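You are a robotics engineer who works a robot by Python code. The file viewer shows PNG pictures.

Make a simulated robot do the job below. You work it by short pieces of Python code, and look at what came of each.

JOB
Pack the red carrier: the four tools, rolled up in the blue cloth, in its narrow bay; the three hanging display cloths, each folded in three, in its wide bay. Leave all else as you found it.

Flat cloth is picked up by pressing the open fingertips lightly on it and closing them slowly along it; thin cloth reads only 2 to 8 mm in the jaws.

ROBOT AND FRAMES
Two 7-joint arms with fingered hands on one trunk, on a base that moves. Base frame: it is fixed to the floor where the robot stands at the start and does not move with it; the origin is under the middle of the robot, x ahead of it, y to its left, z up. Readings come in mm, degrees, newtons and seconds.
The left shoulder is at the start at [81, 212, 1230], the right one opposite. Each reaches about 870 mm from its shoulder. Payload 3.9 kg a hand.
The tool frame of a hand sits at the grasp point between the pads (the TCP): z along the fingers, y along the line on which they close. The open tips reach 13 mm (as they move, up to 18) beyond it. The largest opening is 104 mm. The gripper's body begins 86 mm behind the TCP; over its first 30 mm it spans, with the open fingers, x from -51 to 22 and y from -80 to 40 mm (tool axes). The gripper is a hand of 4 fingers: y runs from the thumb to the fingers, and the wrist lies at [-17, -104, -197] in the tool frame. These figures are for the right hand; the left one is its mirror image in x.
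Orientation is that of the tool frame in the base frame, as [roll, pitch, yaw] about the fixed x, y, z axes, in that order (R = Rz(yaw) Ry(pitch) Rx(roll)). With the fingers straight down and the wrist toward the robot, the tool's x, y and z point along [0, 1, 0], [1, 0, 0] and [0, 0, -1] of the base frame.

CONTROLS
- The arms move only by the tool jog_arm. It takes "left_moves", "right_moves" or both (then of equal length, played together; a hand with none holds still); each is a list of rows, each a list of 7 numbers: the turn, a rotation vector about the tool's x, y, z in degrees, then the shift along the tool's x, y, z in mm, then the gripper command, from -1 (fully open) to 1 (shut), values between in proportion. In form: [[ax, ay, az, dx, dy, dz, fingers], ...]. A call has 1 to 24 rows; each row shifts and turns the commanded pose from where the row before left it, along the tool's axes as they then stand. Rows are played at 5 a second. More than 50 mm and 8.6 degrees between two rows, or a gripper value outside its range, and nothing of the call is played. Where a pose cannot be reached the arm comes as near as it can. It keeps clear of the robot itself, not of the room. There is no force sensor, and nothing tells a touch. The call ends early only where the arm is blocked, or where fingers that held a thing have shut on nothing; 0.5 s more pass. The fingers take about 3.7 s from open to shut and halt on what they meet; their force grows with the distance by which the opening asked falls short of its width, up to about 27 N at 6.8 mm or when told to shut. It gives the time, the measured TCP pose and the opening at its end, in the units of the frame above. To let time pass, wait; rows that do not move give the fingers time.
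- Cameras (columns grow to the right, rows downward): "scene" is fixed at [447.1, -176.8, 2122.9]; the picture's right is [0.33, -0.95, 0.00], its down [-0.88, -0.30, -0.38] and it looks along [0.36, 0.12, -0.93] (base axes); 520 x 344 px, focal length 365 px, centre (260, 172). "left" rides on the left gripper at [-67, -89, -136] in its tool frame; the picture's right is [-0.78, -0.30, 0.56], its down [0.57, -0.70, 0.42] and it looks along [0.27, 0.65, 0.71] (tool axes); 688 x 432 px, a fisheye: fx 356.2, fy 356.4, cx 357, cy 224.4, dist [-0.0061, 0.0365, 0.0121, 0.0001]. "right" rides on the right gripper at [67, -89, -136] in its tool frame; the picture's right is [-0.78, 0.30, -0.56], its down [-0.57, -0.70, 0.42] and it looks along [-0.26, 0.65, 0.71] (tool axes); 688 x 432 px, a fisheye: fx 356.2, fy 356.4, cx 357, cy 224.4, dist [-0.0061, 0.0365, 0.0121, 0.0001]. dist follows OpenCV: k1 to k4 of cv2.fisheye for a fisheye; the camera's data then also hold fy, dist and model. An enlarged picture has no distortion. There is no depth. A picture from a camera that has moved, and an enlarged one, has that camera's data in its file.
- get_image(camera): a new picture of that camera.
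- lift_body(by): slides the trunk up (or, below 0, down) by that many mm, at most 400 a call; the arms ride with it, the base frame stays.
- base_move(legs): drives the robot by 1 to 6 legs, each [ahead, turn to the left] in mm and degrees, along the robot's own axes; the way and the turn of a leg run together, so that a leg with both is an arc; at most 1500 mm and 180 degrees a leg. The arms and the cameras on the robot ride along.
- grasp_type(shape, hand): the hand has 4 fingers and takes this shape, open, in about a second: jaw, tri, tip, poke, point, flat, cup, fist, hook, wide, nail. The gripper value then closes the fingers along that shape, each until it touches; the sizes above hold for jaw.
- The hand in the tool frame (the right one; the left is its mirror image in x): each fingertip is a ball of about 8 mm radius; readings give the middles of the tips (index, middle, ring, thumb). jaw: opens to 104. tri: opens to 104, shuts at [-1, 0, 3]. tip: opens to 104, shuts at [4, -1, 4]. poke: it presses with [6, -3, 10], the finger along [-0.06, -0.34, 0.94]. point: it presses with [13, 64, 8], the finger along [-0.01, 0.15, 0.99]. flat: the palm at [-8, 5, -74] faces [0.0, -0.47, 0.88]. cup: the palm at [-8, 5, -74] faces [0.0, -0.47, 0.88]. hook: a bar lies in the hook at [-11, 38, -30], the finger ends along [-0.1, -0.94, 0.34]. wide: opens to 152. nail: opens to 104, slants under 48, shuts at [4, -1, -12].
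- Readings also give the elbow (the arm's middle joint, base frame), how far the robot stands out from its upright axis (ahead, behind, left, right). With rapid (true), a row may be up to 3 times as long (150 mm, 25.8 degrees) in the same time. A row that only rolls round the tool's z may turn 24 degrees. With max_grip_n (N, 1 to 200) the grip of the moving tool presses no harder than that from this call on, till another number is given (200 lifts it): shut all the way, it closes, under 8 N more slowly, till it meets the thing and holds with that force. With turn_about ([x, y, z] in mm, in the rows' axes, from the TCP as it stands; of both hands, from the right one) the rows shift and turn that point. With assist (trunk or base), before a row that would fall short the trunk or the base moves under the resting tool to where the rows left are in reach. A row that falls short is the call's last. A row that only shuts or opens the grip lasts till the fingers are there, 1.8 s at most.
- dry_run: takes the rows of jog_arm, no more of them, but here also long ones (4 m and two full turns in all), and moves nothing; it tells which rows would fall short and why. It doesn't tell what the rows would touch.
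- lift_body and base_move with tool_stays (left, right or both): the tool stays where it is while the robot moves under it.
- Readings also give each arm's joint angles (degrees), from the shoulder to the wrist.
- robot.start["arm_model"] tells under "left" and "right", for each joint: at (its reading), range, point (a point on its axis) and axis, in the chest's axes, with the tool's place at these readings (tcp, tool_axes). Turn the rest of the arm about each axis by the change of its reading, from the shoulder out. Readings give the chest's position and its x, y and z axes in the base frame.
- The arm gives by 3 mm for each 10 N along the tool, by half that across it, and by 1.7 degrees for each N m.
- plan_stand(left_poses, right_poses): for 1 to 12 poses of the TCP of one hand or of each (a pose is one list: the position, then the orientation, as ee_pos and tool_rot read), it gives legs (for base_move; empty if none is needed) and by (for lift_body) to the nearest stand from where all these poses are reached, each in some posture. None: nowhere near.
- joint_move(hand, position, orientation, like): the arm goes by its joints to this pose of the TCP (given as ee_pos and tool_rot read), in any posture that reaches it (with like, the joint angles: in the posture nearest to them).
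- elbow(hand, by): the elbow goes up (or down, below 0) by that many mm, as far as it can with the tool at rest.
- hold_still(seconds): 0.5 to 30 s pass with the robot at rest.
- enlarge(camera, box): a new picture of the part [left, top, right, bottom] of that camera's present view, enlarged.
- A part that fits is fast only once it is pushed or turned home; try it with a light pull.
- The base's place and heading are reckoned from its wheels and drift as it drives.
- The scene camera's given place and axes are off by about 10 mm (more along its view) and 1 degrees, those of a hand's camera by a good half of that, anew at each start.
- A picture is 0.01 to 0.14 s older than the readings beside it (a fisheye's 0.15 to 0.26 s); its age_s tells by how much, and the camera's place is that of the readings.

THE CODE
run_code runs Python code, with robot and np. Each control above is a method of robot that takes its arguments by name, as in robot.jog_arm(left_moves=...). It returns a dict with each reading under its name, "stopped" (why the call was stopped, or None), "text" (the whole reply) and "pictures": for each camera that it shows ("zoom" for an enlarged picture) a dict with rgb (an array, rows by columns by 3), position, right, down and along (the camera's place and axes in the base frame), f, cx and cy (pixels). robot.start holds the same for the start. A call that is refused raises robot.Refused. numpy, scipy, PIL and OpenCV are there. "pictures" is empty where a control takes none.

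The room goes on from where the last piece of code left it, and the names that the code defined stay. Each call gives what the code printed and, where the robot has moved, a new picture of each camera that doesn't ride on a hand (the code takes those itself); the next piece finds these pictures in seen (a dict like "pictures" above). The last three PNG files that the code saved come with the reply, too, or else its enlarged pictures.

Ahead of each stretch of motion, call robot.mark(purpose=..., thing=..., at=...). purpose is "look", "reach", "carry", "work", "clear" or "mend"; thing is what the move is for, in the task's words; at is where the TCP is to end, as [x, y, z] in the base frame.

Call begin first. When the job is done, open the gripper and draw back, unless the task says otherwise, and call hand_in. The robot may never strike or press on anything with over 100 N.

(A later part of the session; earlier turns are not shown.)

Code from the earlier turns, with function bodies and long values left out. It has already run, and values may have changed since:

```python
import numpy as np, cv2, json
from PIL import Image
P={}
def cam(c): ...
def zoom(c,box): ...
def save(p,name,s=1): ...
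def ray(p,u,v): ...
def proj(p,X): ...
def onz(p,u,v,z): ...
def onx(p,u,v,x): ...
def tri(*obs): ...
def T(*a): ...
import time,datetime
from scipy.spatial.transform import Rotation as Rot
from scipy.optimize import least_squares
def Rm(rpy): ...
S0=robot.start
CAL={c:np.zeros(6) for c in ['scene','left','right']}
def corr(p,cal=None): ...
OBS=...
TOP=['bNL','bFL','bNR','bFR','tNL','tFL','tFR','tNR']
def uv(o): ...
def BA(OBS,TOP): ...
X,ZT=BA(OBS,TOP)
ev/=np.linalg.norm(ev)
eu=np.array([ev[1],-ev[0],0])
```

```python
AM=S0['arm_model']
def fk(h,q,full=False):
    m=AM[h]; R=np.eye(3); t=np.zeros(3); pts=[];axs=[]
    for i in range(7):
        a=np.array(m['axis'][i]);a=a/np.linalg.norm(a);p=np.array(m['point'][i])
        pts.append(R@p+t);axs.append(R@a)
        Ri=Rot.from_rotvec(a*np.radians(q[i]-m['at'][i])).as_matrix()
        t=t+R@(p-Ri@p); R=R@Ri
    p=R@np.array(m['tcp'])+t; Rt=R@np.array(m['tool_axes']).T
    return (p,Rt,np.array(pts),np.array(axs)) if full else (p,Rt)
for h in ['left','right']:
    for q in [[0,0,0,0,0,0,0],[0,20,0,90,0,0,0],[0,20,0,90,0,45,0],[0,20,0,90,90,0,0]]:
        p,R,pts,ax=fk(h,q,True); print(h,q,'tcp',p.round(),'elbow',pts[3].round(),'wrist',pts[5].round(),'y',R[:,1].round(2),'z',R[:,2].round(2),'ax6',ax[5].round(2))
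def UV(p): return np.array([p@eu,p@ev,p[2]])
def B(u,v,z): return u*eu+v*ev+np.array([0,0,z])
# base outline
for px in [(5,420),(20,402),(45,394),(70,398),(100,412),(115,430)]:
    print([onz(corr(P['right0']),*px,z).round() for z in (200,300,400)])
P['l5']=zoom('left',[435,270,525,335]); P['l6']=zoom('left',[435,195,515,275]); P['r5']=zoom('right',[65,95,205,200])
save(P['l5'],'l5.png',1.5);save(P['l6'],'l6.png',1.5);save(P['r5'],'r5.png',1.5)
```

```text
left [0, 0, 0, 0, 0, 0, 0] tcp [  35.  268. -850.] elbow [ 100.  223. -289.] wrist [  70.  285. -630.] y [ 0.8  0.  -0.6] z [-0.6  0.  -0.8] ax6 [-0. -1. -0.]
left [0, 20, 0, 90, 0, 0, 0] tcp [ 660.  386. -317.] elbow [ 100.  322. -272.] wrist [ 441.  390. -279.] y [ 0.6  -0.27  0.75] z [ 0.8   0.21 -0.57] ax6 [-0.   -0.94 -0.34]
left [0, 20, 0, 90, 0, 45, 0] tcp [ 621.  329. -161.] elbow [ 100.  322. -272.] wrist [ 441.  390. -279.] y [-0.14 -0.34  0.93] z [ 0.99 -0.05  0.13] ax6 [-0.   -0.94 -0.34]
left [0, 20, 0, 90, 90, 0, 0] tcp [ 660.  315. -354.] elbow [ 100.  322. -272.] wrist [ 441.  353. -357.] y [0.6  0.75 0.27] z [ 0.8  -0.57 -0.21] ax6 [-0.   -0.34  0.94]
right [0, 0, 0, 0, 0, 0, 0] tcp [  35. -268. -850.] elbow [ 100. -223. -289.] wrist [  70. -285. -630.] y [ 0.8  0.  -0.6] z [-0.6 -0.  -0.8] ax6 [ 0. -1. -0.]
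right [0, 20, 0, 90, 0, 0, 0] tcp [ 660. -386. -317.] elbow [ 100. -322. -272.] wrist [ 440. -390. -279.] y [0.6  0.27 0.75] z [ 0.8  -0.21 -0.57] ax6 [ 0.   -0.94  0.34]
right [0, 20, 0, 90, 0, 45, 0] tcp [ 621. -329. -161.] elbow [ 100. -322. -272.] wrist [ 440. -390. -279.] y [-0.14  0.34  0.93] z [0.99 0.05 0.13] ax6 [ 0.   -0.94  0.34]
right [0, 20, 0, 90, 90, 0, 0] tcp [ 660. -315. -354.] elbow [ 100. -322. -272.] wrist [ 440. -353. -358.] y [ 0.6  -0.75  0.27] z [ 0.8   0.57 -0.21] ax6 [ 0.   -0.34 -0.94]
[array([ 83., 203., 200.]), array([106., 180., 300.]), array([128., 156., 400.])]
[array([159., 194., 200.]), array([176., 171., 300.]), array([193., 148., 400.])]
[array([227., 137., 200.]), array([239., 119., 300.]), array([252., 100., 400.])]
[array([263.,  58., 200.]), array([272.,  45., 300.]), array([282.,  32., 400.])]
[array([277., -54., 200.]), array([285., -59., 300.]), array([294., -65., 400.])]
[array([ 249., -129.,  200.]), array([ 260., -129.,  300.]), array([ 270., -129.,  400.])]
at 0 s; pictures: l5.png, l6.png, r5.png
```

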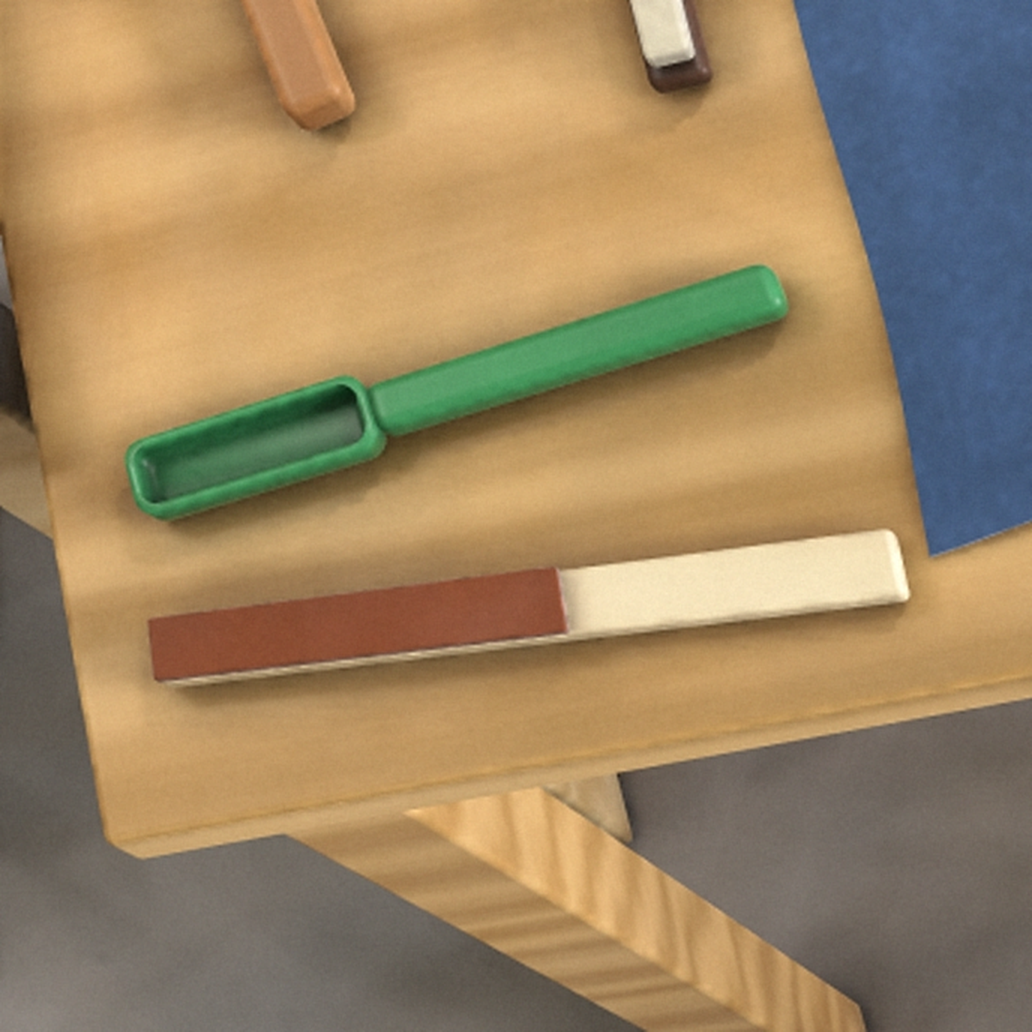

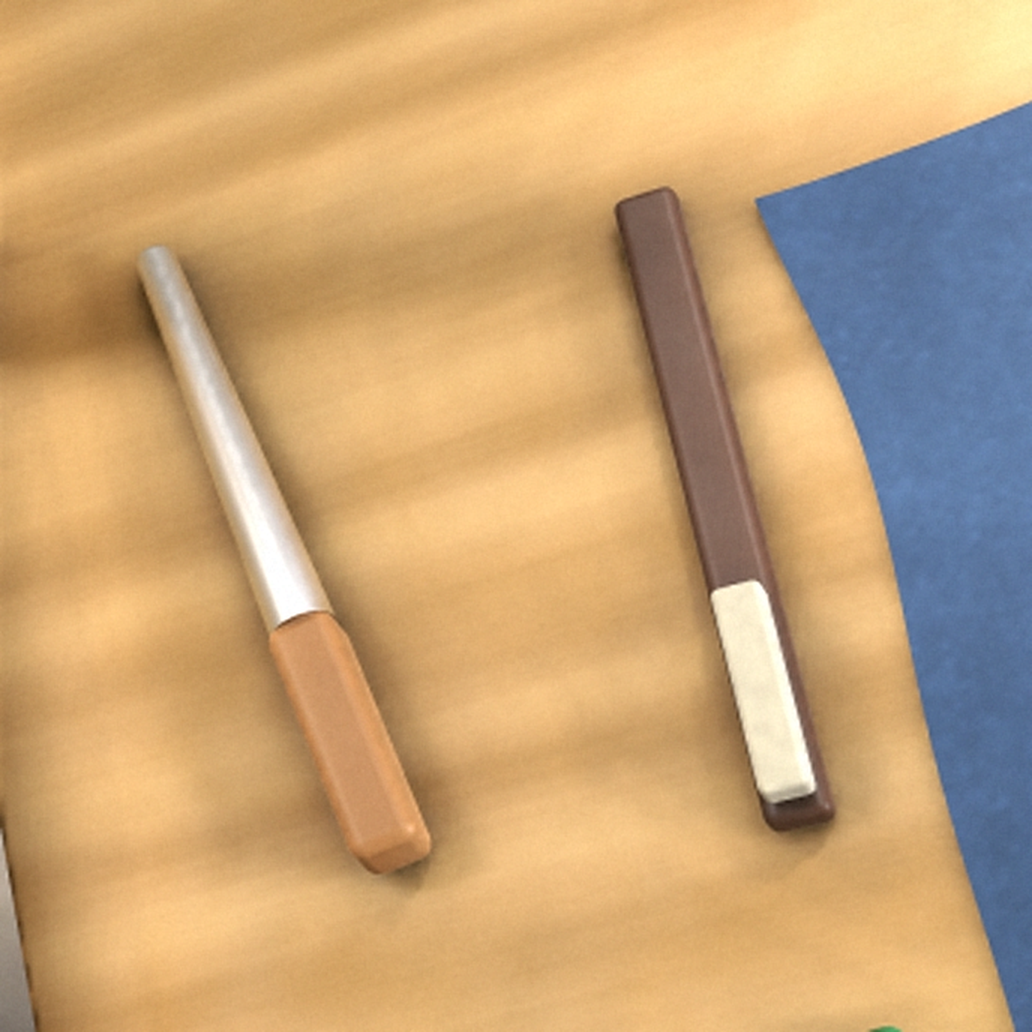

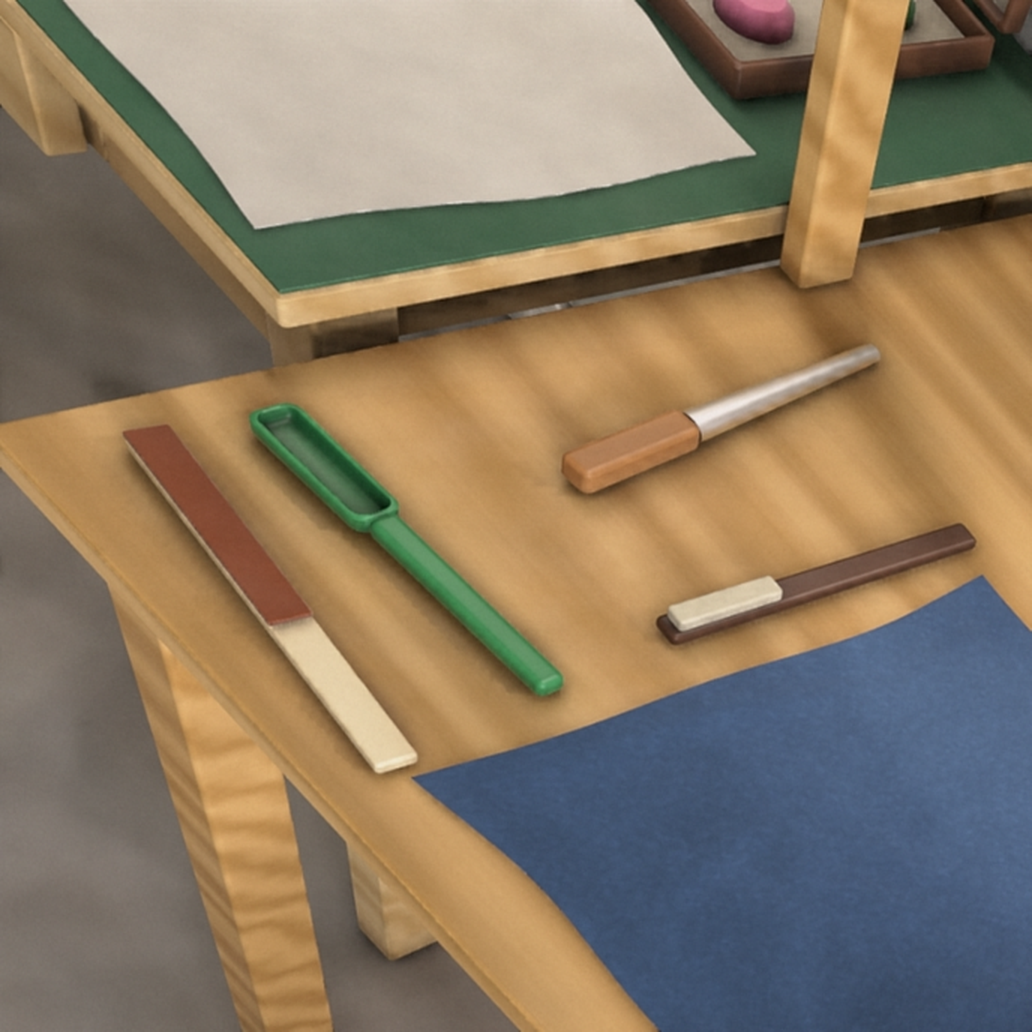

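```python
def TT(*a):
    Xx,e=tri(*[(corr(P[o[0]]),*uv(o)) for o in a]); return UV(Xx).round(1),e
def OZ(k,u,v,s,z): return UV(onz(corr(P[k]),*uv((k,u,v,s)),z)).round(1)
print('stick', TT(('l5',149,619,1.5),('r5',168,424,1.5)),TT(('l5',156,681,1.5),('r5',122,433,1.5)),TT(('l5',558,568,1.5),('r5',312,614,1.5)),TT(('l5',567,633,1.5),('r5',271,625,1.5)),TT(('l5',893,531,1.5),('r5',416,756,1.5)),TT(('l5',905,598,1.5),('r5',376,766,1.5)))
print('scoop', TT(('l5',772,290,1.5),('r5',548,680,1.5)),TT(('l5',376,410,1.5),('r5',381,518,1.5)),TT(('l5',134,480,1.5),('r5',273,409,1.5)))
print('scoop w',OZ('l5',580,322,1.5,788),OZ('l5',594,376,1.5,786),OZ('l5',240,406,1.5,792),OZ('l5',260,488,1.5,792))
print('brush', TT(('l6',645,196,1.5),('r5',968,533,1.5)),TT(('l6',735,586,1.5),('r5',775,582,1.5)),TT(('l6',790,785,1.5),('r5',675,611,1.5)),TT(('l6',798,815,1.5),('r5',664,625,1.5)))
print('brush w',OZ('l6',672,450,1.5,786),OZ('l6',735,435,1.5,782))
print('mandrel', TT(('l6',155,252,1.5),('r5',877,353,1.5)),TT(('l6',296,620,1.5),('r5',690,413,1.5)),TT(('l6',382,838,1.5),('r5',574,461,1.5)))
print('mandrel w',OZ('l6',303,740,1.5,792),OZ('l6',377,715,1.5,787),OZ('l6',266,605,1.5,788),OZ('l6',322,585,1.5,788),OZ('l6',142,280,1.5,783),OZ('l6',181,268,1.5,783))
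for px in [(511,905),(580,880),(660,856),(760,838),(860,818),(950,803),(1050,790),(1158,779),(1080,640),(1030,490),(950,370),(886,255),(780,292),(620,332),(500,380),(375,423),(415,510),(440,620),(480,760)]:
    print(OZ('l1',*px,2,780),end=' ')
```

```text
Traceback (most recent call last):
  File "code8", line 5, in <module>
    print('stick', TT(('l5',149,619,1.5),('r5',168,424,1.5)),TT(('l5',156,681,1.5),('r5',122,433,1.5)),TT(('l5',558,568,1.5),('r5',312,614,1.5)),TT(('l5',567,633,1.5),('r5',271,625,1.5)),TT(('l5',893,531,1.5),('r5',416,756,1.5)),TT(('l5',905,598,1.5),('r5',376,766,1.5)))
                   ~~^^^^^^^^^^^^^^^^^^^^^^^^^^^^^^^^^^^^^^^
  File "code8", line 3, in TT
    Xx,e=tri(*[(corr(P[o[0]]),*uv(o)) for o in a]); return UV(Xx).round(1),e
                ~~~~^^^^^^^^^
  File "code5", line 13, in corr
    x=(cal or CAL)[p['cam']]
                   ~^^^^^^^
KeyError: 'cam'
at 0 s; pictures: none, as the robot has not moved
```

```python
LAST=dict(S0)
def tag(p,c):
    p['cam']=c
    p['Rt']=np.eye(3) if c=='scene' else Rm(LAST[c+'_tool_rot'])
    if c!='scene': p['tcp']=np.array(LAST[c+'_ee_pos'],float)
    return p
def cam(c): return tag(robot.get_image(camera=c)['pictures'][c],c)
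def zoom(c,box): return tag(robot.enlarge(camera=c,box=[int(round(b)) for b in box])['pictures']['zoom'],c)
for k,p in P.items(): tag(p,{'s':'scene','l':'left','r':'right'}[k[0]])
print('stick', TT(('l5',149,619,1.5),('r5',168,424,1.5)),TT(('l5',156,681,1.5),('r5',122,433,1.5)),TT(('l5',558,568,1.5),('r5',312,614,1.5)),TT(('l5',567,633,1.5),('r5',271,625,1.5)),TT(('l5',893,531,1.5),('r5',416,756,1.5)),TT(('l5',905,598,1.5),('r5',376,766,1.5)))
print('scoop', TT(('l5',772,290,1.5),('r5',548,680,1.5)),TT(('l5',376,410,1.5),('r5',381,518,1.5)),TT(('l5',134,480,1.5),('r5',273,409,1.5)))
print('scoop w',OZ('l5',580,322,1.5,788),OZ('l5',594,376,1.5,786),OZ('l5',240,406,1.5,792),OZ('l5',260,488,1.5,792))
print('brush', TT(('l6',645,196,1.5),('r5',968,533,1.5)),TT(('l6',735,586,1.5),('r5',775,582,1.5)),TT(('l6',790,785,1.5),('r5',675,611,1.5)),TT(('l6',798,815,1.5),('r5',664,625,1.5)))
print('brush w',OZ('l6',672,450,1.5,786),OZ('l6',735,435,1.5,782))
print('mandrel', TT(('l6',155,252,1.5),('r5',877,353,1.5)),TT(('l6',296,620,1.5),('r5',690,413,1.5)),TT(('l6',382,838,1.5),('r5',574,461,1.5)))
print('mandrel w',OZ('l6',303,740,1.5,792),OZ('l6',377,715,1.5,787),OZ('l6',266,605,1.5,788),OZ('l6',322,585,1.5,788),OZ('l6',142,280,1.5,783),OZ('l6',181,268,1.5,783))
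for px in [(511,905),(580,880),(660,856),(760,838),(860,818),(950,803),(1050,790),(1158,779),(1080,640),(1030,490),(950,370),(886,255),(780,292),(620,332),(500,380),(375,423),(415,510),(440,620),(480,760)]:
    print(OZ('l1',*px,2,780),end=' ')
```

```text
stick (array([671. , 611.1, 789.1]), [0.2, 0.2]) (array([654.9, 612.9, 787.3]), [0.1, 0.1]) (array([662.2, 504.4, 788.4]), [0.2, 0.2]) (array([647.2, 506.7, 785.5]), [0.5, 0.5]) (array([655.3, 426.3, 785.5]), [0.1, 0.1]) (array([639.7, 428.1, 786. ]), [0.6, 0.6])
scoop (array([718.6, 436.3, 790.7]), [0.4, 0.4]) (array([712.2, 539.8, 789.6]), [0.3, 0.3]) (array([709.8, 608.9, 786.7]), [0.5, 0.5])
scoop w [722.8 483.9 788. ] [708.7 484.3 786. ] [720.7 574.5 792. ] [697.7 573.6 792. ]
brush (array([953.9, 437.3, 785.5]), [0.2, 0.2]) (array([836.4, 441.4, 797.4]), [0.1, 0.1]) (array([782.4, 441.5, 802.7]), [0.6, 0.6]) (array([779.6, 443.4, 790.1]), [0.1, 0.1])
brush w [882.  448.2 786. ] [882.9 433.7 782. ]
mandrel (array([992.2, 564.8, 780.2]), [0.0, 0.0]) (array([861.4, 543.8, 800.8]), [1.0, 1.0]) (array([797.2, 535.1, 800.4]), [0.1, 0.1])
mandrel w [832.2 550.9 792. ] [835.5 532.8 787. ] [873.6 553.7 788. ] [874.3 538.6 788. ] [983.2 569.1 783. ] [982.6 557.9 783. ]
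[649.3 420.3 780. ] [654.7 385.8 780. ] [658.4 347.9 780. ] [657.2 304.5 780. ] [657.  262.9 780. ] [655.6 227.7 780. ] [652.4 191.  780. ] [647.9 153.9 780. ] [715.8 154.3 780. ] [792.7 142.8 780. ] [866.4 147.2 780. ] [942.3 147.1 780. ] [941.7 196.9 780. ] [950.8 274.3 780. ] [946.4 340.4 780. ] [946.3 412.6 780. ] [881.6 406.2 780. ] [810.8 411.3 780. ] [727.  413.5 780. ]
at 0 s; pictures: none, as the robot has not moved
```

```python
print('chair',TT(('r2',215,945,1.5),('scene0',306,334,1)),TT(('r2',645,937,1.5),('scene0',365,333,1)))
UP=np.array([0,0,1.])
RT=np.column_stack([eu,ev,UP])  # table axes in base
def ori(pitch=0,yaw=0,roll=0):
    # table-frame orientation: pitch>0 swings the fingers forward/up, yaw about z, roll about u
    R0=np.array([[0,1,0],[1,0,0],[0,0,-1.]]).T
    return Rot.from_euler('z',yaw,degrees=True).as_matrix()@Rot.from_euler('x',roll,degrees=True).as_matrix()@Rot.from_euler('y',-pitch,degrees=True).as_matrix()@R0
def ik(h,p,R,q0,qp=None,w=0.02):
    rg=np.array(AM[h]['range']); qp=np.array(q0 if qp is None else qp,float)
    def f(q):
        pp,RR=fk(h,q)
        return np.r_[pp-p,np.degrees(Rot.from_matrix(RR@R.T).as_rotvec())*3,w*(q-qp)*np.array([1,1.5,1.5,.3,.7,1,.5])]
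    s=least_squares(f,np.clip(q0,rg[:,0]+4,rg[:,1]-4),bounds=(rg[:,0]+3,rg[:,1]-3))
    return s.x,np.linalg.norm(s.fun[:6])
def test(stand,poses):
    c=np.array(stand,float)
    for name,h,p,R in poses:
        q,e=ik(h,np.array(p)-c,R,[20,25,0,80,0,-30,0],[20,30,0,80,0,0,0])
        el=fk(h,q,True)[2][3]+c
        print(f'{name:14s}',h[0],q.round(),'err',round(e,1),'elbow',el.round())
poses=[('stick','left',(655,520,790),ori(0,-5)),('mandrel','left',(880,547,790),ori(0,-81)),('brush','left',(860,440,790),ori(0,-92)),
('place','left',(740,283,800),ori()),('nearL','left',(670,380,790),ori()),('nearR','right',(670,195,790),ori()),('farL','left',(925,380,790),ori()),('farR','right',(925,195,790),ori()),
('bundle','right',(740,283,790),ori()),('bay','right',(716,-32,800),ori()),
('tealL','left',(990,15,1215),ori(150)),('tealR','right',(990,-180,1215),ori(150)),('purL','left',(990,570,1215),ori(150)),('purR','right',(990,380,1215),ori(150)),
('topL','left',(930,65,1240),ori(30)),('topR','right',(930,-130,1240),ori(30)),('topL0','left',(930,65,1240),ori(0)),('topR0','right',(930,-130,1240),ori(0)),
('lowL','left',(810,65,820),ori(20)),('lowR','right',(810,-130,820),ori(20))]
for st in [(290,180,1193),(320,180,1140)]:
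    print(st); test(st,poses)
```

```text
chair (array([  610.3,  -379. , -1057.3]), [8.0, 8.0]) (array([ 676.2, -372.6,  617.8]), [1.8, 1.8])
(290, 180, 1193)
stick          l [-38.  37.  -2. 135.  23. -54.  13.] err 0.0 elbow [ 204.  565. 1004.]
mandrel        l [ 33.  36.  -3.  60.  71. -92. -84.] err 0.0 elbow [ 543.  553. 1017.]
brush          l [ 28.  32. -11.  76.  73. -92. -78.] err 0.0 elbow [528. 538. 993.]
place          l [ -9.  13. -36. 121. -16. -76.  37.] err 0.0 elbow [337. 450. 907.]
nearL          l [-28.  26. -27. 135.  -9. -66.  32.] err 0.0 elbow [240. 510. 949.]
nearR          r [-16.   1. -54. 114. -38. -77.  45.] err 0.0 elbow [296. -23. 910.]
farL           l [ 18.  15. -18.  89.   6. -67.  24.] err 0.0 elbow [483. 463. 935.]
farR           r [ 28.  -9. -26.  71. -17. -67.  39.] err 0.0 elbow [511.  27. 951.]
bundle         r [  1. -12. -51.  92. -35. -78.  50.] err 0.0 elbow [384.  42. 916.]
bay            r [-19.  26. -24. 130.  -2. -70.  31.] err 0.0 elbow [ 287. -158.  936.]
tealL          l [ 80. -11. -86.  21.  89.  98. -48.] err 57.5 elbow [ 617.  254. 1121.]
tealR          r [ 63.  29. -61.  21.  78. 112.  -1.] err 9.8 elbow [ 643. -108. 1104.]
purL           l [ 64.  32. -68.  21.  87. 112.   1.] err 14.5 elbow [ 641.  481. 1109.]
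purR           r [ 81. -13. -86.  21.  89.  95. -50.] err 68.4 elbow [ 611.  116. 1124.]
topL           l [ 69. -12. -26.  82. -20. -93.  42.] err 0.0 elbow [ 619.  275. 1098.]
topR           r [ 40.  45.   2. 116.  32. -85.  26.] err 0.0 elbow [ 558. -225. 1069.]
topL0          l [  91.   -7.  -17.   58.   12. -107.   44.] err 0.0 elbow [ 640.  266. 1206.]
topR0          r [  63.   43.   -4.   91.   42. -112.   21.] err 0.0 elbow [ 625. -185. 1151.]
lowL           l [  3. -14. -47.  83. -54. -60.  59.] err 0.0 elbow [393. 310. 919.]
lowR           r [-17.  28.  -9. 119.   4. -42.  24.] err 0.0 elbow [ 299. -173.  940.]
(320, 180, 1140)
stick          l [-15. -20.  23. 141.  11. -94. -37.] err 15.0 elbow [349. 315. 866.]
mandrel        l [ 25.  43.  -2.  78.  79. -95. -74.] err 0.0 elbow [534. 589. 965.]
brush          l [ 23.  40. -11.  91.  80. -94. -69.] err 0.0 elbow [531. 574. 948.]
place          l [ -9.  16. -40. 132. -16. -86.  38.] err 0.0 elbow [365. 465. 857.]
nearL          l [-40. -20. -25. 141. -24. -72. -10.] err 10.5 elbow [256. 281. 909.]
nearR          r [-17.   2. -59. 124. -40. -86.  44.] err 0.0 elbow [320. -26. 858.]
farL           l [ 16.  20. -19. 103.   8. -76.  27.] err 0.0 elbow [500. 486. 883.]
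farR           r [ 25.  -6. -31.  85. -14. -79.  39.] err 0.0 elbow [532.  12. 890.]
bundle         r [  1. -11. -56. 102. -35. -88.  50.] err 0.0 elbow [413.  35. 861.]
bay            r [-24.  13. -20. 141.  -6. -79.  18.] err 0.0 elbow [292. -95. 870.]
tealL          l [ 84. -12. -85.  21.  89. 101. -49.] err 33.7 elbow [ 648.  246. 1087.]
tealR          r [49. 22.  0. 44. 20. 93.  2.] err 0.0 elbow [ 643. -112.  996.]
purL           l [52. 24.  1. 38. 22. 95.  6.] err 0.0 elbow [ 649.  481. 1010.]
purR           r [ 85. -14. -84.  21.  89.  97. -51.] err 45.3 elbow [ 642.  125. 1090.]
topL           l [  76.  -10.  -24.   84.  -16. -100.   42.] err 0.0 elbow [ 659.  270. 1079.]
topR           r [ 45.  50.   4. 118.  38. -92.  28.] err 0.0 elbow [ 599. -235. 1050.]
topL0          l [  98.    1.  -26.   62.   29. -112.   52.] err 0.0 elbow [ 679.  290. 1196.]
topR0          r [  69.   56.  -11.   93.   58. -112.   28.] err 0.0 elbow [ 634. -223. 1151.]
lowL           l [  2. -13. -53.  94. -51. -70.  55.] err 0.0 elbow [417. 317. 864.]
lowR           r [-22.  31.  -6. 131.   7. -49.  25.] err 0.0 elbow [ 305. -187.  901.]
at 0 s; pictures: none, as the robot has not moved
```

```python
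P['s4']=zoom('scene',[280,260,440,344]); P['r4']=zoom('right',[100,330,500,432])
save(P['s4'],'s4.png',1.5); save(P['r4'],'r4.png',1.5)
for z in (0,450,650,850):
    print(z,onz(corr(P['scene0']),306,334,z).round(),onz(corr(P['r2']),143,630,z).round(),'|',onz(corr(P['scene0']),365,333,z).round(),onz(corr(P['r2']),430,625,z).round())
st=np.array([265,200,1193.4])
for h,p,R in [('left',(655,520,900),ori(0,-5)),('left',(720,520,930),ori(0,0)),('right',(680,60,960),ori(0,0))]:
    q,e=ik(h,np.array(p)-st,R,[20,25,0,80,0,-30,0],[10,35,0,80,0,0,0])
    print(h,q.round(),e)
    q0=np.array(S0[h+'_joint angles'])
    for s in np.linspace(0,1,9):
        pp,RR,pts,_=fk(h,q0+(q-q0)*s,True); print('  ',(pp+[0,0,1193]).round(),(pts[3]+[0,0,1193]).round(),RR[:,2].round(2))
```

```text
0 [ 454. -427.    0.] [ 442. -378.    0.] | [ 560. -722.    0.] [ 613. -835.    0.]
450 [ 453. -374.  450.] [ 430. -308.  450.] | [ 536. -606.  450.] [ 553. -636.  450.]
650 [ 452. -350.  650.] [ 424. -276.  650.] | [ 526. -555.  650.] [ 526. -548.  650.]
850 [ 451. -326.  850.] [ 419. -245.  850.] | [ 515. -503.  850.] [ 499. -459.  850.]
left [  -1.  -20.   20.  141.   -0. -102.  -32.] 7.068564513828042
   [ 573.  245. 1537.] [ 233.  247. 1474.] [-0.  0. -1.]
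   [ 642.  152. 1357.] [ 306.  223. 1414.] [-0.25  0.38 -0.89]
   [ 642.   57. 1190.] [ 358.  207. 1330.] [-0.22  0.62 -0.75]
   [ 594.  -36. 1076.] [ 380.  197. 1233.] [-0.05  0.64 -0.76]
   [ 540. -106. 1037.] [ 369.  191. 1134.] [ 0.07  0.44 -0.89]
   [ 524. -115. 1050.] [ 329.  184. 1045.] [ 0.12  0.13 -0.98]
   [ 546.  -31. 1052.] [263. 174. 974.] [ 0.15 -0.11 -0.98]
   [533. 137. 990.] [180. 158. 930.] [ 0.16 -0.14 -0.98]
   [394. 322. 898.] [ 92. 134. 917.] [-0.03 -0.01 -1.  ]
left [-13.  49.   1. 139.  33. -79.  31.] 0.014573105928803167
   [ 573.  245. 1537.] [ 233.  247. 1474.] [-0.  0. -1.]
   [ 653.  219. 1355.] [ 302.  267. 1412.] [-0.28  0.13 -0.95]
   [ 671.  192. 1186.] [ 345.  294. 1333.] [-0.44  0.23 -0.87]
   [ 649.  164. 1053.] [ 358.  325. 1245.] [-0.49  0.25 -0.84]
   [612. 145. 963.] [ 340.  358. 1159.] [-0.48  0.19 -0.86]
   [575. 148. 914.] [ 293.  388. 1084.] [-0.43  0.07 -0.9 ]
   [543. 180. 896.] [ 221.  414. 1029.] [-0.32 -0.04 -0.95]
   [506. 243. 901.] [ 133.  432. 1000.] [-0.16 -0.09 -0.98]
   [455. 320. 930.] [  39.  440. 1002.] [ 0. -0. -1.]
right [  -6.  -10.  -29.  141.  -26. -103.    9.] 0.05461988760112605
   [ 485. -193. 1470.] [ 203. -382. 1431.] [-0. -0. -1.]
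   [ 550.  -16. 1366.] [ 276. -355. 1394.] [-0.05  0.32 -0.94]
   [ 519.  142. 1287.] [ 334. -332. 1323.] [-0.3   0.73 -0.62]
   [ 458.  230. 1288.] [ 364. -313. 1229.] [-0.43  0.9   0.07]
   [ 452.  225. 1335.] [ 358. -293. 1125.] [-0.08  0.67  0.74]
   [ 510.  139. 1336.] [ 316. -270. 1030.] [0.59 0.15 0.79]
   [ 562.   20. 1241.] [ 244. -241.  956.] [ 0.95 -0.29  0.14]
   [ 533.  -82. 1088.] [ 156. -204.  915.] [ 0.65 -0.34 -0.67]
   [ 415. -140.  960.] [  69. -159.  910.] [-0. -0. -1.]
at 0 s; pictures: s4.png, r4.png
```

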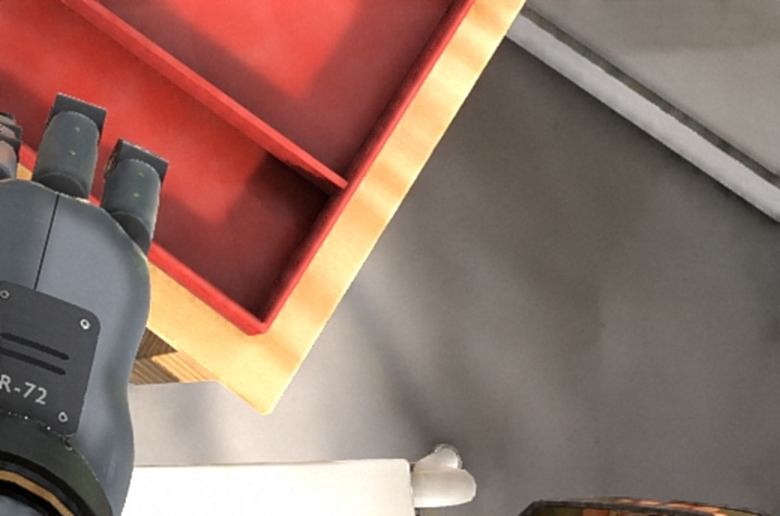

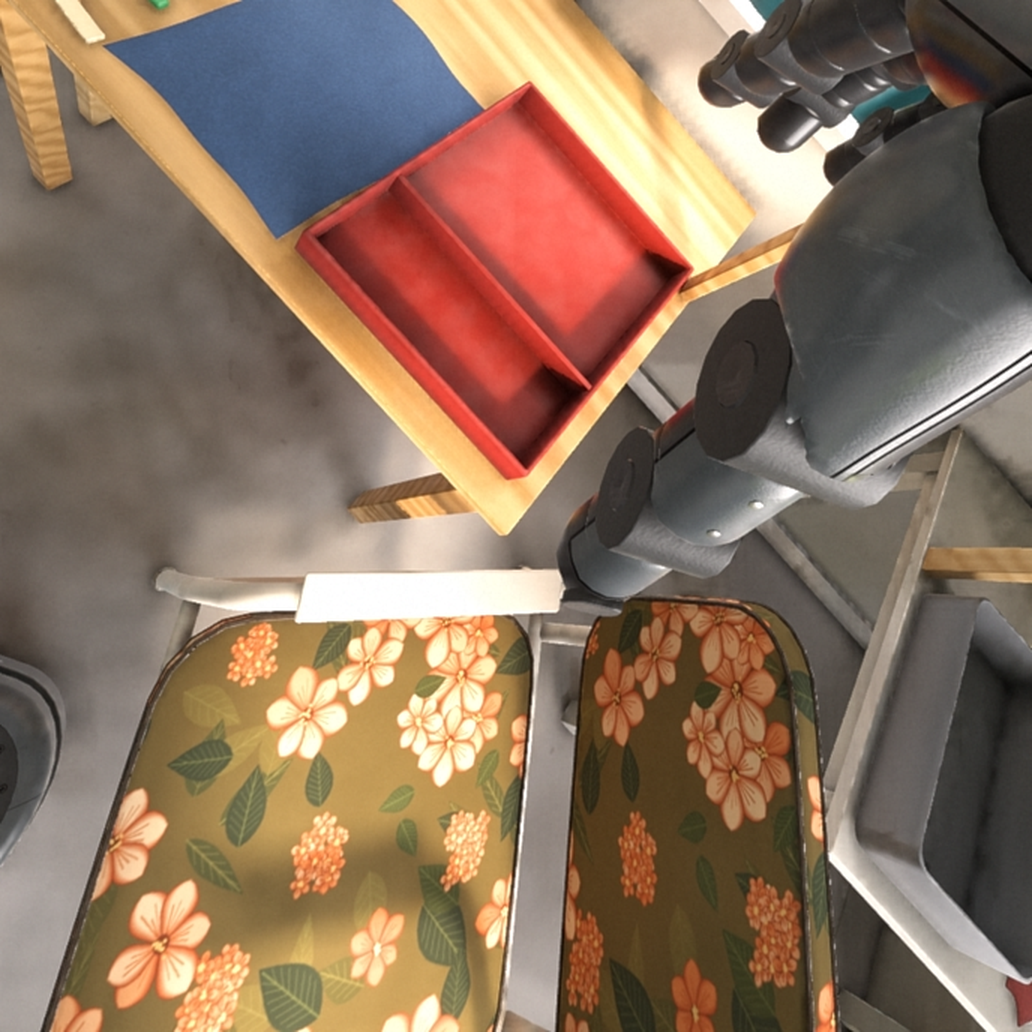

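```python
q=corr(P['r4'])
def o4(u,v,z): return onz(q,(u+.5)/1.5-.5,(v+.5)/1.5-.5,z)
for n,u,v,z in [('foot',160,580,0),('foot',160,580,100),('frame',190,605,350),('seat',165,680,450),('seat',100,870,450),('seat',50,1030,450),('arm',300,575,650),('arm',300,620,650),('base',62,730,250),('base',5,860,250),('tleg',350,510,0),('tleg2',50,190,0)]:
    p=o4(u,v,z); print(n,p.round(),UV(p).round())
def ik(h,p,R,q0=None,qp=None,w=0.02):
    rg=np.array(AM[h]['range']); qp=np.array([10,35,0,80,0,0,0] if qp is None else qp,float)
    def f(q):
        pp,RR=fk(h,q)
        return np.r_[pp-p,np.degrees(Rot.from_matrix(RR@R.T).as_rotvec())*3,w*(q-qp)*np.array([.5,1.5,1.5,.3,.7,1,.5])]
    best=None
    for s0 in ([q0] if q0 is not None else [[20,25,0,80,0,-30,0],[-20,45,0,120,30,-60,20],[40,20,0,50,0,70,0]]):
        s=least_squares(f,np.clip(s0,rg[:,0]+4,rg[:,1]-4),bounds=(rg[:,0]+3,rg[:,1]-3))
        if best is None or s.cost<best.cost: best=s
    return best.x,np.linalg.norm(best.fun[:6])
def test(stand,poses,hd=0):
    c=np.array(stand,float); Rh=Rot.from_euler('z',hd,degrees=True).as_matrix()
    for name,h,p,R in poses:
        q,e=ik(h,Rh.T@(np.array(p)-c),Rh.T@R)
        el=Rh@fk(h,q,True)[2][3]+c
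        print(f'{name:14s}',h[0],q.round(),'err',round(e,1),'elbow',el.round())
test((265,220,1193),poses[:10]+[('hov','left',(655,520,900),ori(0,-5)),('hovR','right',(740,40,960),ori(0,0))])
```

```text
foot [ 362. -178.    0.] [399. -58.   0.]
foot [ 364. -174.  100.] [400. -54. 100.]
frame [ 359. -215.  350.] [407. -94. 350.]
seat [ 296. -230.  450.] [ 352. -128.  450.]
seat [ 152. -277.  450.] [ 230. -217.  450.]
seat [  53. -314.  450.] [ 147. -283.  450.]
arm [ 422. -271.  650.] [ 484. -128.  650.]
arm [ 389. -294.  650.] [ 460. -160.  650.]
base [ 207. -176.  250.] [ 251. -104.  250.]
base [  98. -206.  250.] [ 157. -166.  250.]
tleg [ 553. -388.    0.] [ 645. -199.    0.]
tleg2 [797. 371.   0.] [644. 598.   0.]
stick          l [-31.  40. -10. 134.  16. -56.  23.] err 0.0 elbow [211. 618. 994.]
mandrel        l [ 37.  33.  -6.  57.  70. -89. -82.] err 0.0 elbow [ 538.  574. 1022.]
brush          l [ 34.  29. -15.  71.  71. -90. -77.] err 0.0 elbow [ 528.  556. 1000.]
place          l [ -3.   8. -38. 113. -18. -78.  39.] err 0.0 elbow [345. 463. 903.]
nearL          l [-20.  21. -32. 130. -13. -70.  34.] err 0.0 elbow [250. 527. 927.]
nearR          r [-15.   3. -47. 117. -32. -75.  40.] err 0.0 elbow [276.   7. 908.]
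farL           l [ 24.  12. -21.  82.   4. -66.  28.] err 0.0 elbow [486. 483. 945.]
farR           r [ 30.  -3. -26.  70. -10. -66.  38.] err 0.0 elbow [504.  39. 956.]
bundle         r [  3.  -9. -46.  95. -31. -77.  46.] err 0.0 elbow [368.  62. 912.]
bay            r [-15.  32. -19. 127.   7. -67.  31.] err 0.0 elbow [ 281. -149.  947.]
hov            l [ -21.   20.   25.  136. -140.   85.  169.] err 0.0 elbow [248. 550. 936.]
hovR           r [ 10.  38. -24. 139.  18. -98.  45.] err 0.0 elbow [ 414. -170.  968.]
at 0 s; pictures: none, as the robot has not moved
```

```python
st=np.array([265,235,1193.4])
HOV={'left':((870,540,980),ori(0,-81)),'right':((740,60,980),ori(0,0))}
QH={}
for h,(p,R) in HOV.items():
    q,e=ik(h,np.array(p)-st,R,[20,40,0,100,30,-70,0],[10,40,0,80,0,0,0]); QH[h]=q
    print(h,q.round(),e)
    q0=np.array(S0[h+'_joint angles'])
    for s in np.linspace(0,1,9):
        pp,RR,pts,_=fk(h,q0+(q-q0)*s,True); print('  ',(pp+[0,0,1193]).round(),(pts[3]+[0,0,1193]).round(),RR[:,2].round(2))
tg=B(265,235,0); print(tg, np.degrees(np.arctan2(tg[1]-1.1,tg[0]+.7)), np.hypot(tg[1]-1.1,tg[0]+.7))
```

```text
left [ 40.  47.  -8.  82.  86. -99. -58.] 0.016306576957967653
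   [ 573.  245. 1537.] [ 233.  247. 1474.] [-0.  0. -1.]
   [ 624.  220. 1425.] [ 280.  259. 1436.] [-0.19  0.11 -0.98]
   [ 648.  199. 1321.] [ 318.  275. 1389.] [-0.3   0.2  -0.93]
   [ 655.  185. 1232.] [ 343.  294. 1337.] [-0.33  0.24 -0.91]
   [ 652.  179. 1158.] [ 355.  316. 1280.] [-0.32  0.24 -0.92]
   [ 644.  185. 1099.] [ 354.  339. 1223.] [-0.28  0.19 -0.94]
   [ 635.  206. 1051.] [ 338.  363. 1167.] [-0.21  0.11 -0.97]
   [ 624.  246. 1012.] [ 309.  387. 1116.] [-0.11  0.04 -0.99]
   [605. 305. 980.] [ 268.  408. 1073.] [ 0.  0. -1.]
right [ 15.  43. -25. 141.  23. -99.  50.] 0.022837142404850595
   [ 485. -193. 1470.] [ 203. -382. 1431.] [-0. -0. -1.]
   [ 531.  -46. 1421.] [ 250. -380. 1398.] [-0.04  0.49 -0.87]
   [ 527.   66. 1411.] [ 288. -381. 1350.] [-0.2   0.91 -0.38]
   [ 532.  104. 1435.] [ 314. -386. 1291.] [-0.12  0.93  0.34]
   [ 578.   69. 1435.] [ 322. -393. 1225.] [0.34 0.56 0.75]
   [ 635.   -5. 1364.] [ 311. -400. 1156.] [0.86 0.07 0.51]
   [ 648.  -79. 1230.] [ 281. -406. 1090.] [ 0.96 -0.22 -0.2 ]
   [ 590. -135. 1086.] [ 232. -409. 1033.] [ 0.56 -0.2  -0.8 ]
   [ 475. -175.  980.] [ 168. -408.  990.] [ 0.  0. -1.]
[324.35727501 142.27564144   0.        ] 23.475790684297166 354.3907360158366
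at 0 s; pictures: none, as the robot has not moved
```

```python
def rpy(R): return [float(x) for x in Rot.from_matrix(R).as_euler('xyz',degrees=True)]
def L(p): return [round(float(x),1) for x in p]
def upd(r):
    for k,v in r.items():
        if k not in('pictures',): LAST[k]=v
    if r.get('stopped'): print('STOPPED:',r['stopped'])
    return r
HOV['right']=((790,70,980),ori(0,0))
QH['right'],e=ik('right',np.array(HOV['right'][0])-st,HOV['right'][1],QH['right'],[10,40,0,80,0,0,0])
robot.mark(purpose='reach',thing='the four tools',at=L(B(*HOV['left'][0])))
r=upd(robot.joint_move(hand='left',position=L(np.array(HOV['left'][0])-[265,235,0]),orientation=rpy(HOV['left'][1]),like=L(QH['left'])))
print(r['text'])
robot.mark(purpose='reach',thing='the blue cloth',at=L(B(*HOV['right'][0])))
r=upd(robot.joint_move(hand='right',position=L(np.array(HOV['right'][0])-[265,235,0]),orientation=rpy(HOV['right'][1]),like=L(QH['right'])))
print(r['text'])
for c in ['left','right']:
    P[c+'A']=cam(c); save(P[c+'A'],c+'.png',1.5)
```

```text
t: 3.9
left_ee_pos: [605.1, 305.1, 979.6]
left_tool_rot: [180.0, 0.2, 9.1]
left_opening: 103.6
left_shape: jaw
left_fingertips: [[-11.8, 59.3, 2.8], [11.9, 60.3, 3.9], [35.0, 59.9, 0.0], [0.2, -60.3, 1.3]]
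left_joint angles: [40.0, 46.9, -7.9, 81.6, 86.0, -99.5, -57.7]
left_elbow: [267.9, 406.9, 1071.8]
right_ee_pos: [485.8, -192.9, 1470.7]
right_tool_rot: [-179.9, 0.1, 90.2]
right_opening: 103.6
right_shape: jaw
right_fingertips: [[11.7, 59.3, 3.4], [-10.3, 59.8, 4.5], [-34.9, 59.2, 0.3], [0.3, -60.2, 1.1]]
right_joint angles: [138.9, 72.9, -83.9, 67.1, -76.4, 102.9, -154.6]
right_elbow: [204.0, -382.0, 1430.9]
trunk travel left (down, up): [-646.0, 294.0]
robot x, y, heading: [-0.7, 1.1, 0.1]
stands out: [660.0, 240.0, 480.0, 450.0]
chest position: [0.3, -0.1, 1193.4]
chest axes: [[1.0, 0.0, -0.0002], [0.0, 1.0, 0.0001], [0.0002, -0.0001, 1.0]]
t: 9.2
left_ee_pos: [605.2, 305.1, 979.3]
left_tool_rot: [-179.9, 0.3, 9.1]
left_opening: 103.6
left_shape: jaw
left_fingertips: [[-11.8, 59.3, 2.8], [11.9, 60.3, 3.9], [35.0, 59.9, 0.0], [0.2, -60.3, 1.3]]
left_joint angles: [40.0, 46.9, -8.0, 81.6, 86.0, -99.5, -57.6]
left_elbow: [268.9, 407.0, 1072.0]
right_ee_pos: [525.3, -165.3, 979.5]
right_tool_rot: [180.0, -0.1, 90.1]
right_opening: 104.0
right_shape: jaw
right_fingertips: [[11.7, 59.3, 3.4], [-10.3, 59.8, 4.5], [-35.0, 60.4, -1.1], [0.3, -60.2, 1.1]]
right_joint angles: [22.0, 39.1, -25.8, 130.7, 23.4, -97.5, 47.7]
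right_elbow: [204.8, -385.9, 991.0]
trunk travel left (down, up): [-646.0, 294.0]
robot x, y, heading: [-0.7, 1.1, 0.1]
stands out: [660.0, 240.0, 480.0, 460.0]
chest position: [0.5, 0.1, 1193.2]
chest axes: [[1.0, 0.0, -0.0004], [0.0, 1.0, -0.0001], [0.0004, 0.0001, 1.0]]
at 9 s; pictures: scene, left.png, right.png
```

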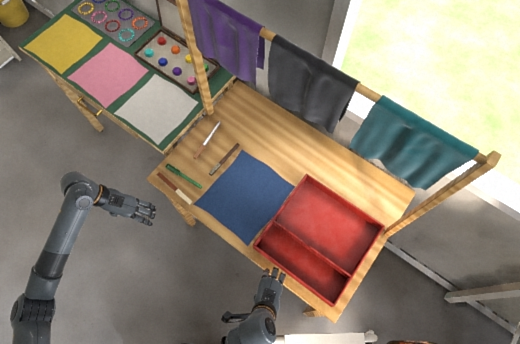

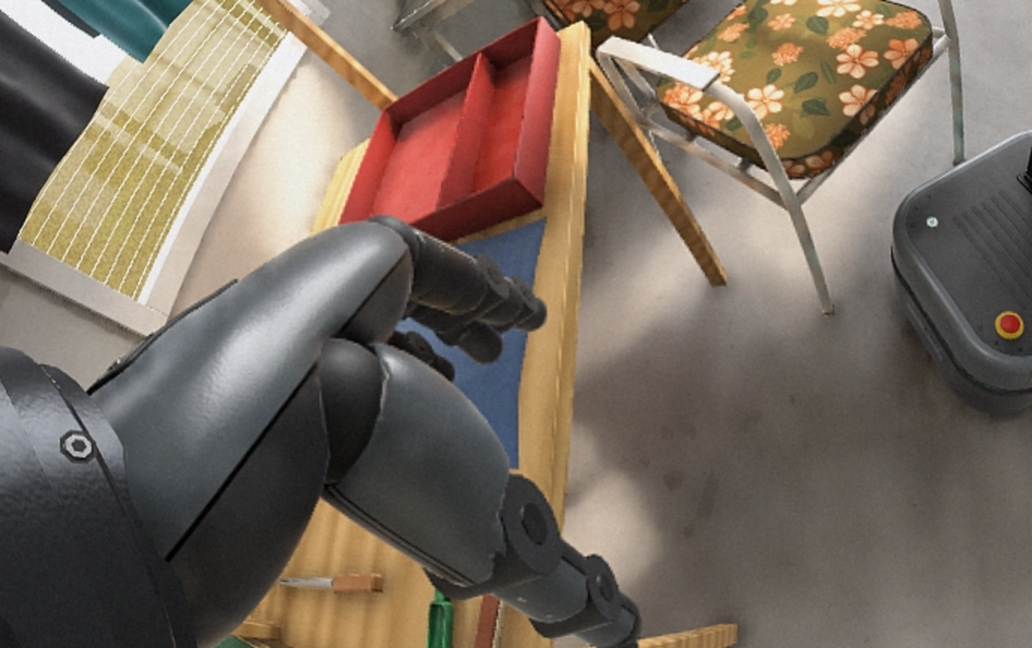

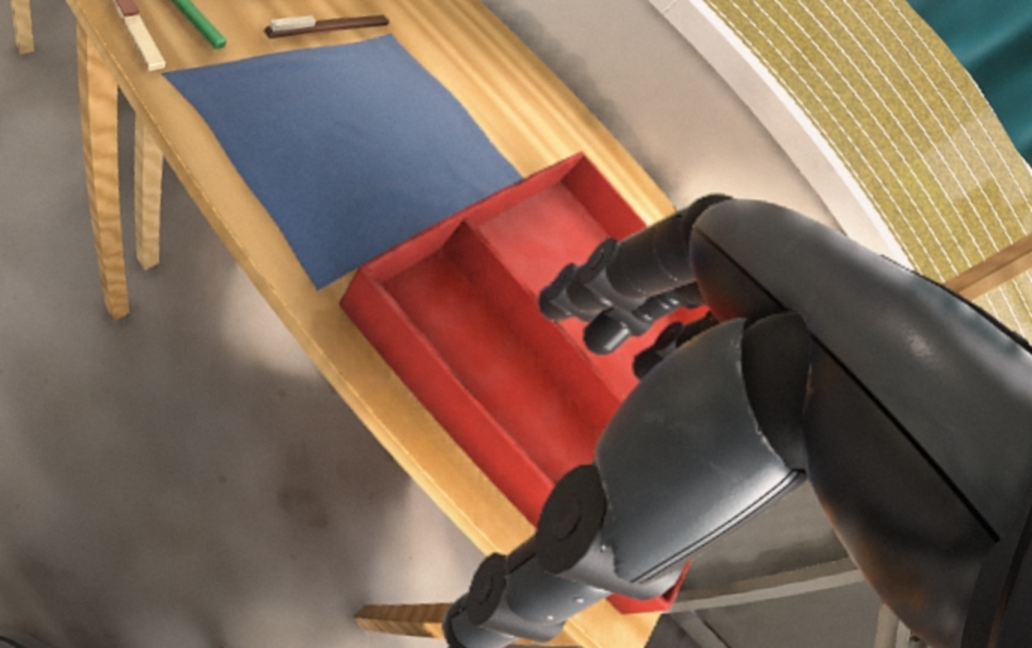

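```python
from PIL import ImageDraw
def mosaic(items,name,half=20,S=6,cols=5):
    # items: (label, camera, base point). Enlarges round each predicted point; stores zooms in P
    tiles=[]
    for lab,c,Xp in items:
        base=corr(P[c+'_now']); u,v=proj(base,Xp); H,W=base['rgb'].shape[:2]
        hf=30 if c!='scene' else 30
        l=min(max(u-hf,0),W-2*hf); t=min(max(v-hf,0),H-2*hf)
        z=zoom(c,[l,t,l+2*hf,t+2*hf]); key=f'{name}_{lab}_{c[0]}'; P[key]=z
        uu,vv=proj(corr(z),Xp); z['pred']=(uu,vv)
        n=100 if c!='scene' else 60
        x0,y0=int(round(uu))-n,int(round(vv))-n; z['tile']=(x0,y0,240/(2*n))
        im=Image.fromarray(z['rgb']).crop((x0,y0,x0+2*n,y0+2*n)).resize((240,240),Image.LANCZOS)
        d=ImageDraw.Draw(im); d.text((3,3),key,fill=(255,255,0))
        for a in (0,1):
            d.line([(120,120-8-a*-16),(120,120-4-a*-8)],fill=(0,255,0)); d.line([(120-8+16*a,120),(120-4+8*a,120)],fill=(0,255,0))
        tiles.append(im)
    rows=(len(tiles)+cols-1)//cols; M=Image.new('RGB',(240*cols,240*rows))
    for i,t in enumerate(tiles): M.paste(t,(240*(i%cols),240*(i//cols)))
    M.save(name+'.png')
def tile(key,x,y):
    x0,y0,s=P[key]['tile']; return (key,x0+((x%240)+.5)/s-.5,y0+((y%240)+.5)/s-.5,1)
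def now():
    for c in ['scene','left','right']: P[c+'_now']=cam(c)
now()
X['bFR']=B(942.3,147.1,780)
mosaic([(n,'left',X[n]) for n in ['bNR','cNL','cNR','cFR','tNR','tFR','dL','dR','sill','ktip']]+[(n,'right',X[n]) for n in ['bNL','bFL','bNR','cNL','cFL','dL','stW']]+[(n,'scene',X[n]) for n in ['cNR','tNR','cNL']],'mA')
```

```text
at 9 s; pictures: mA.png
```

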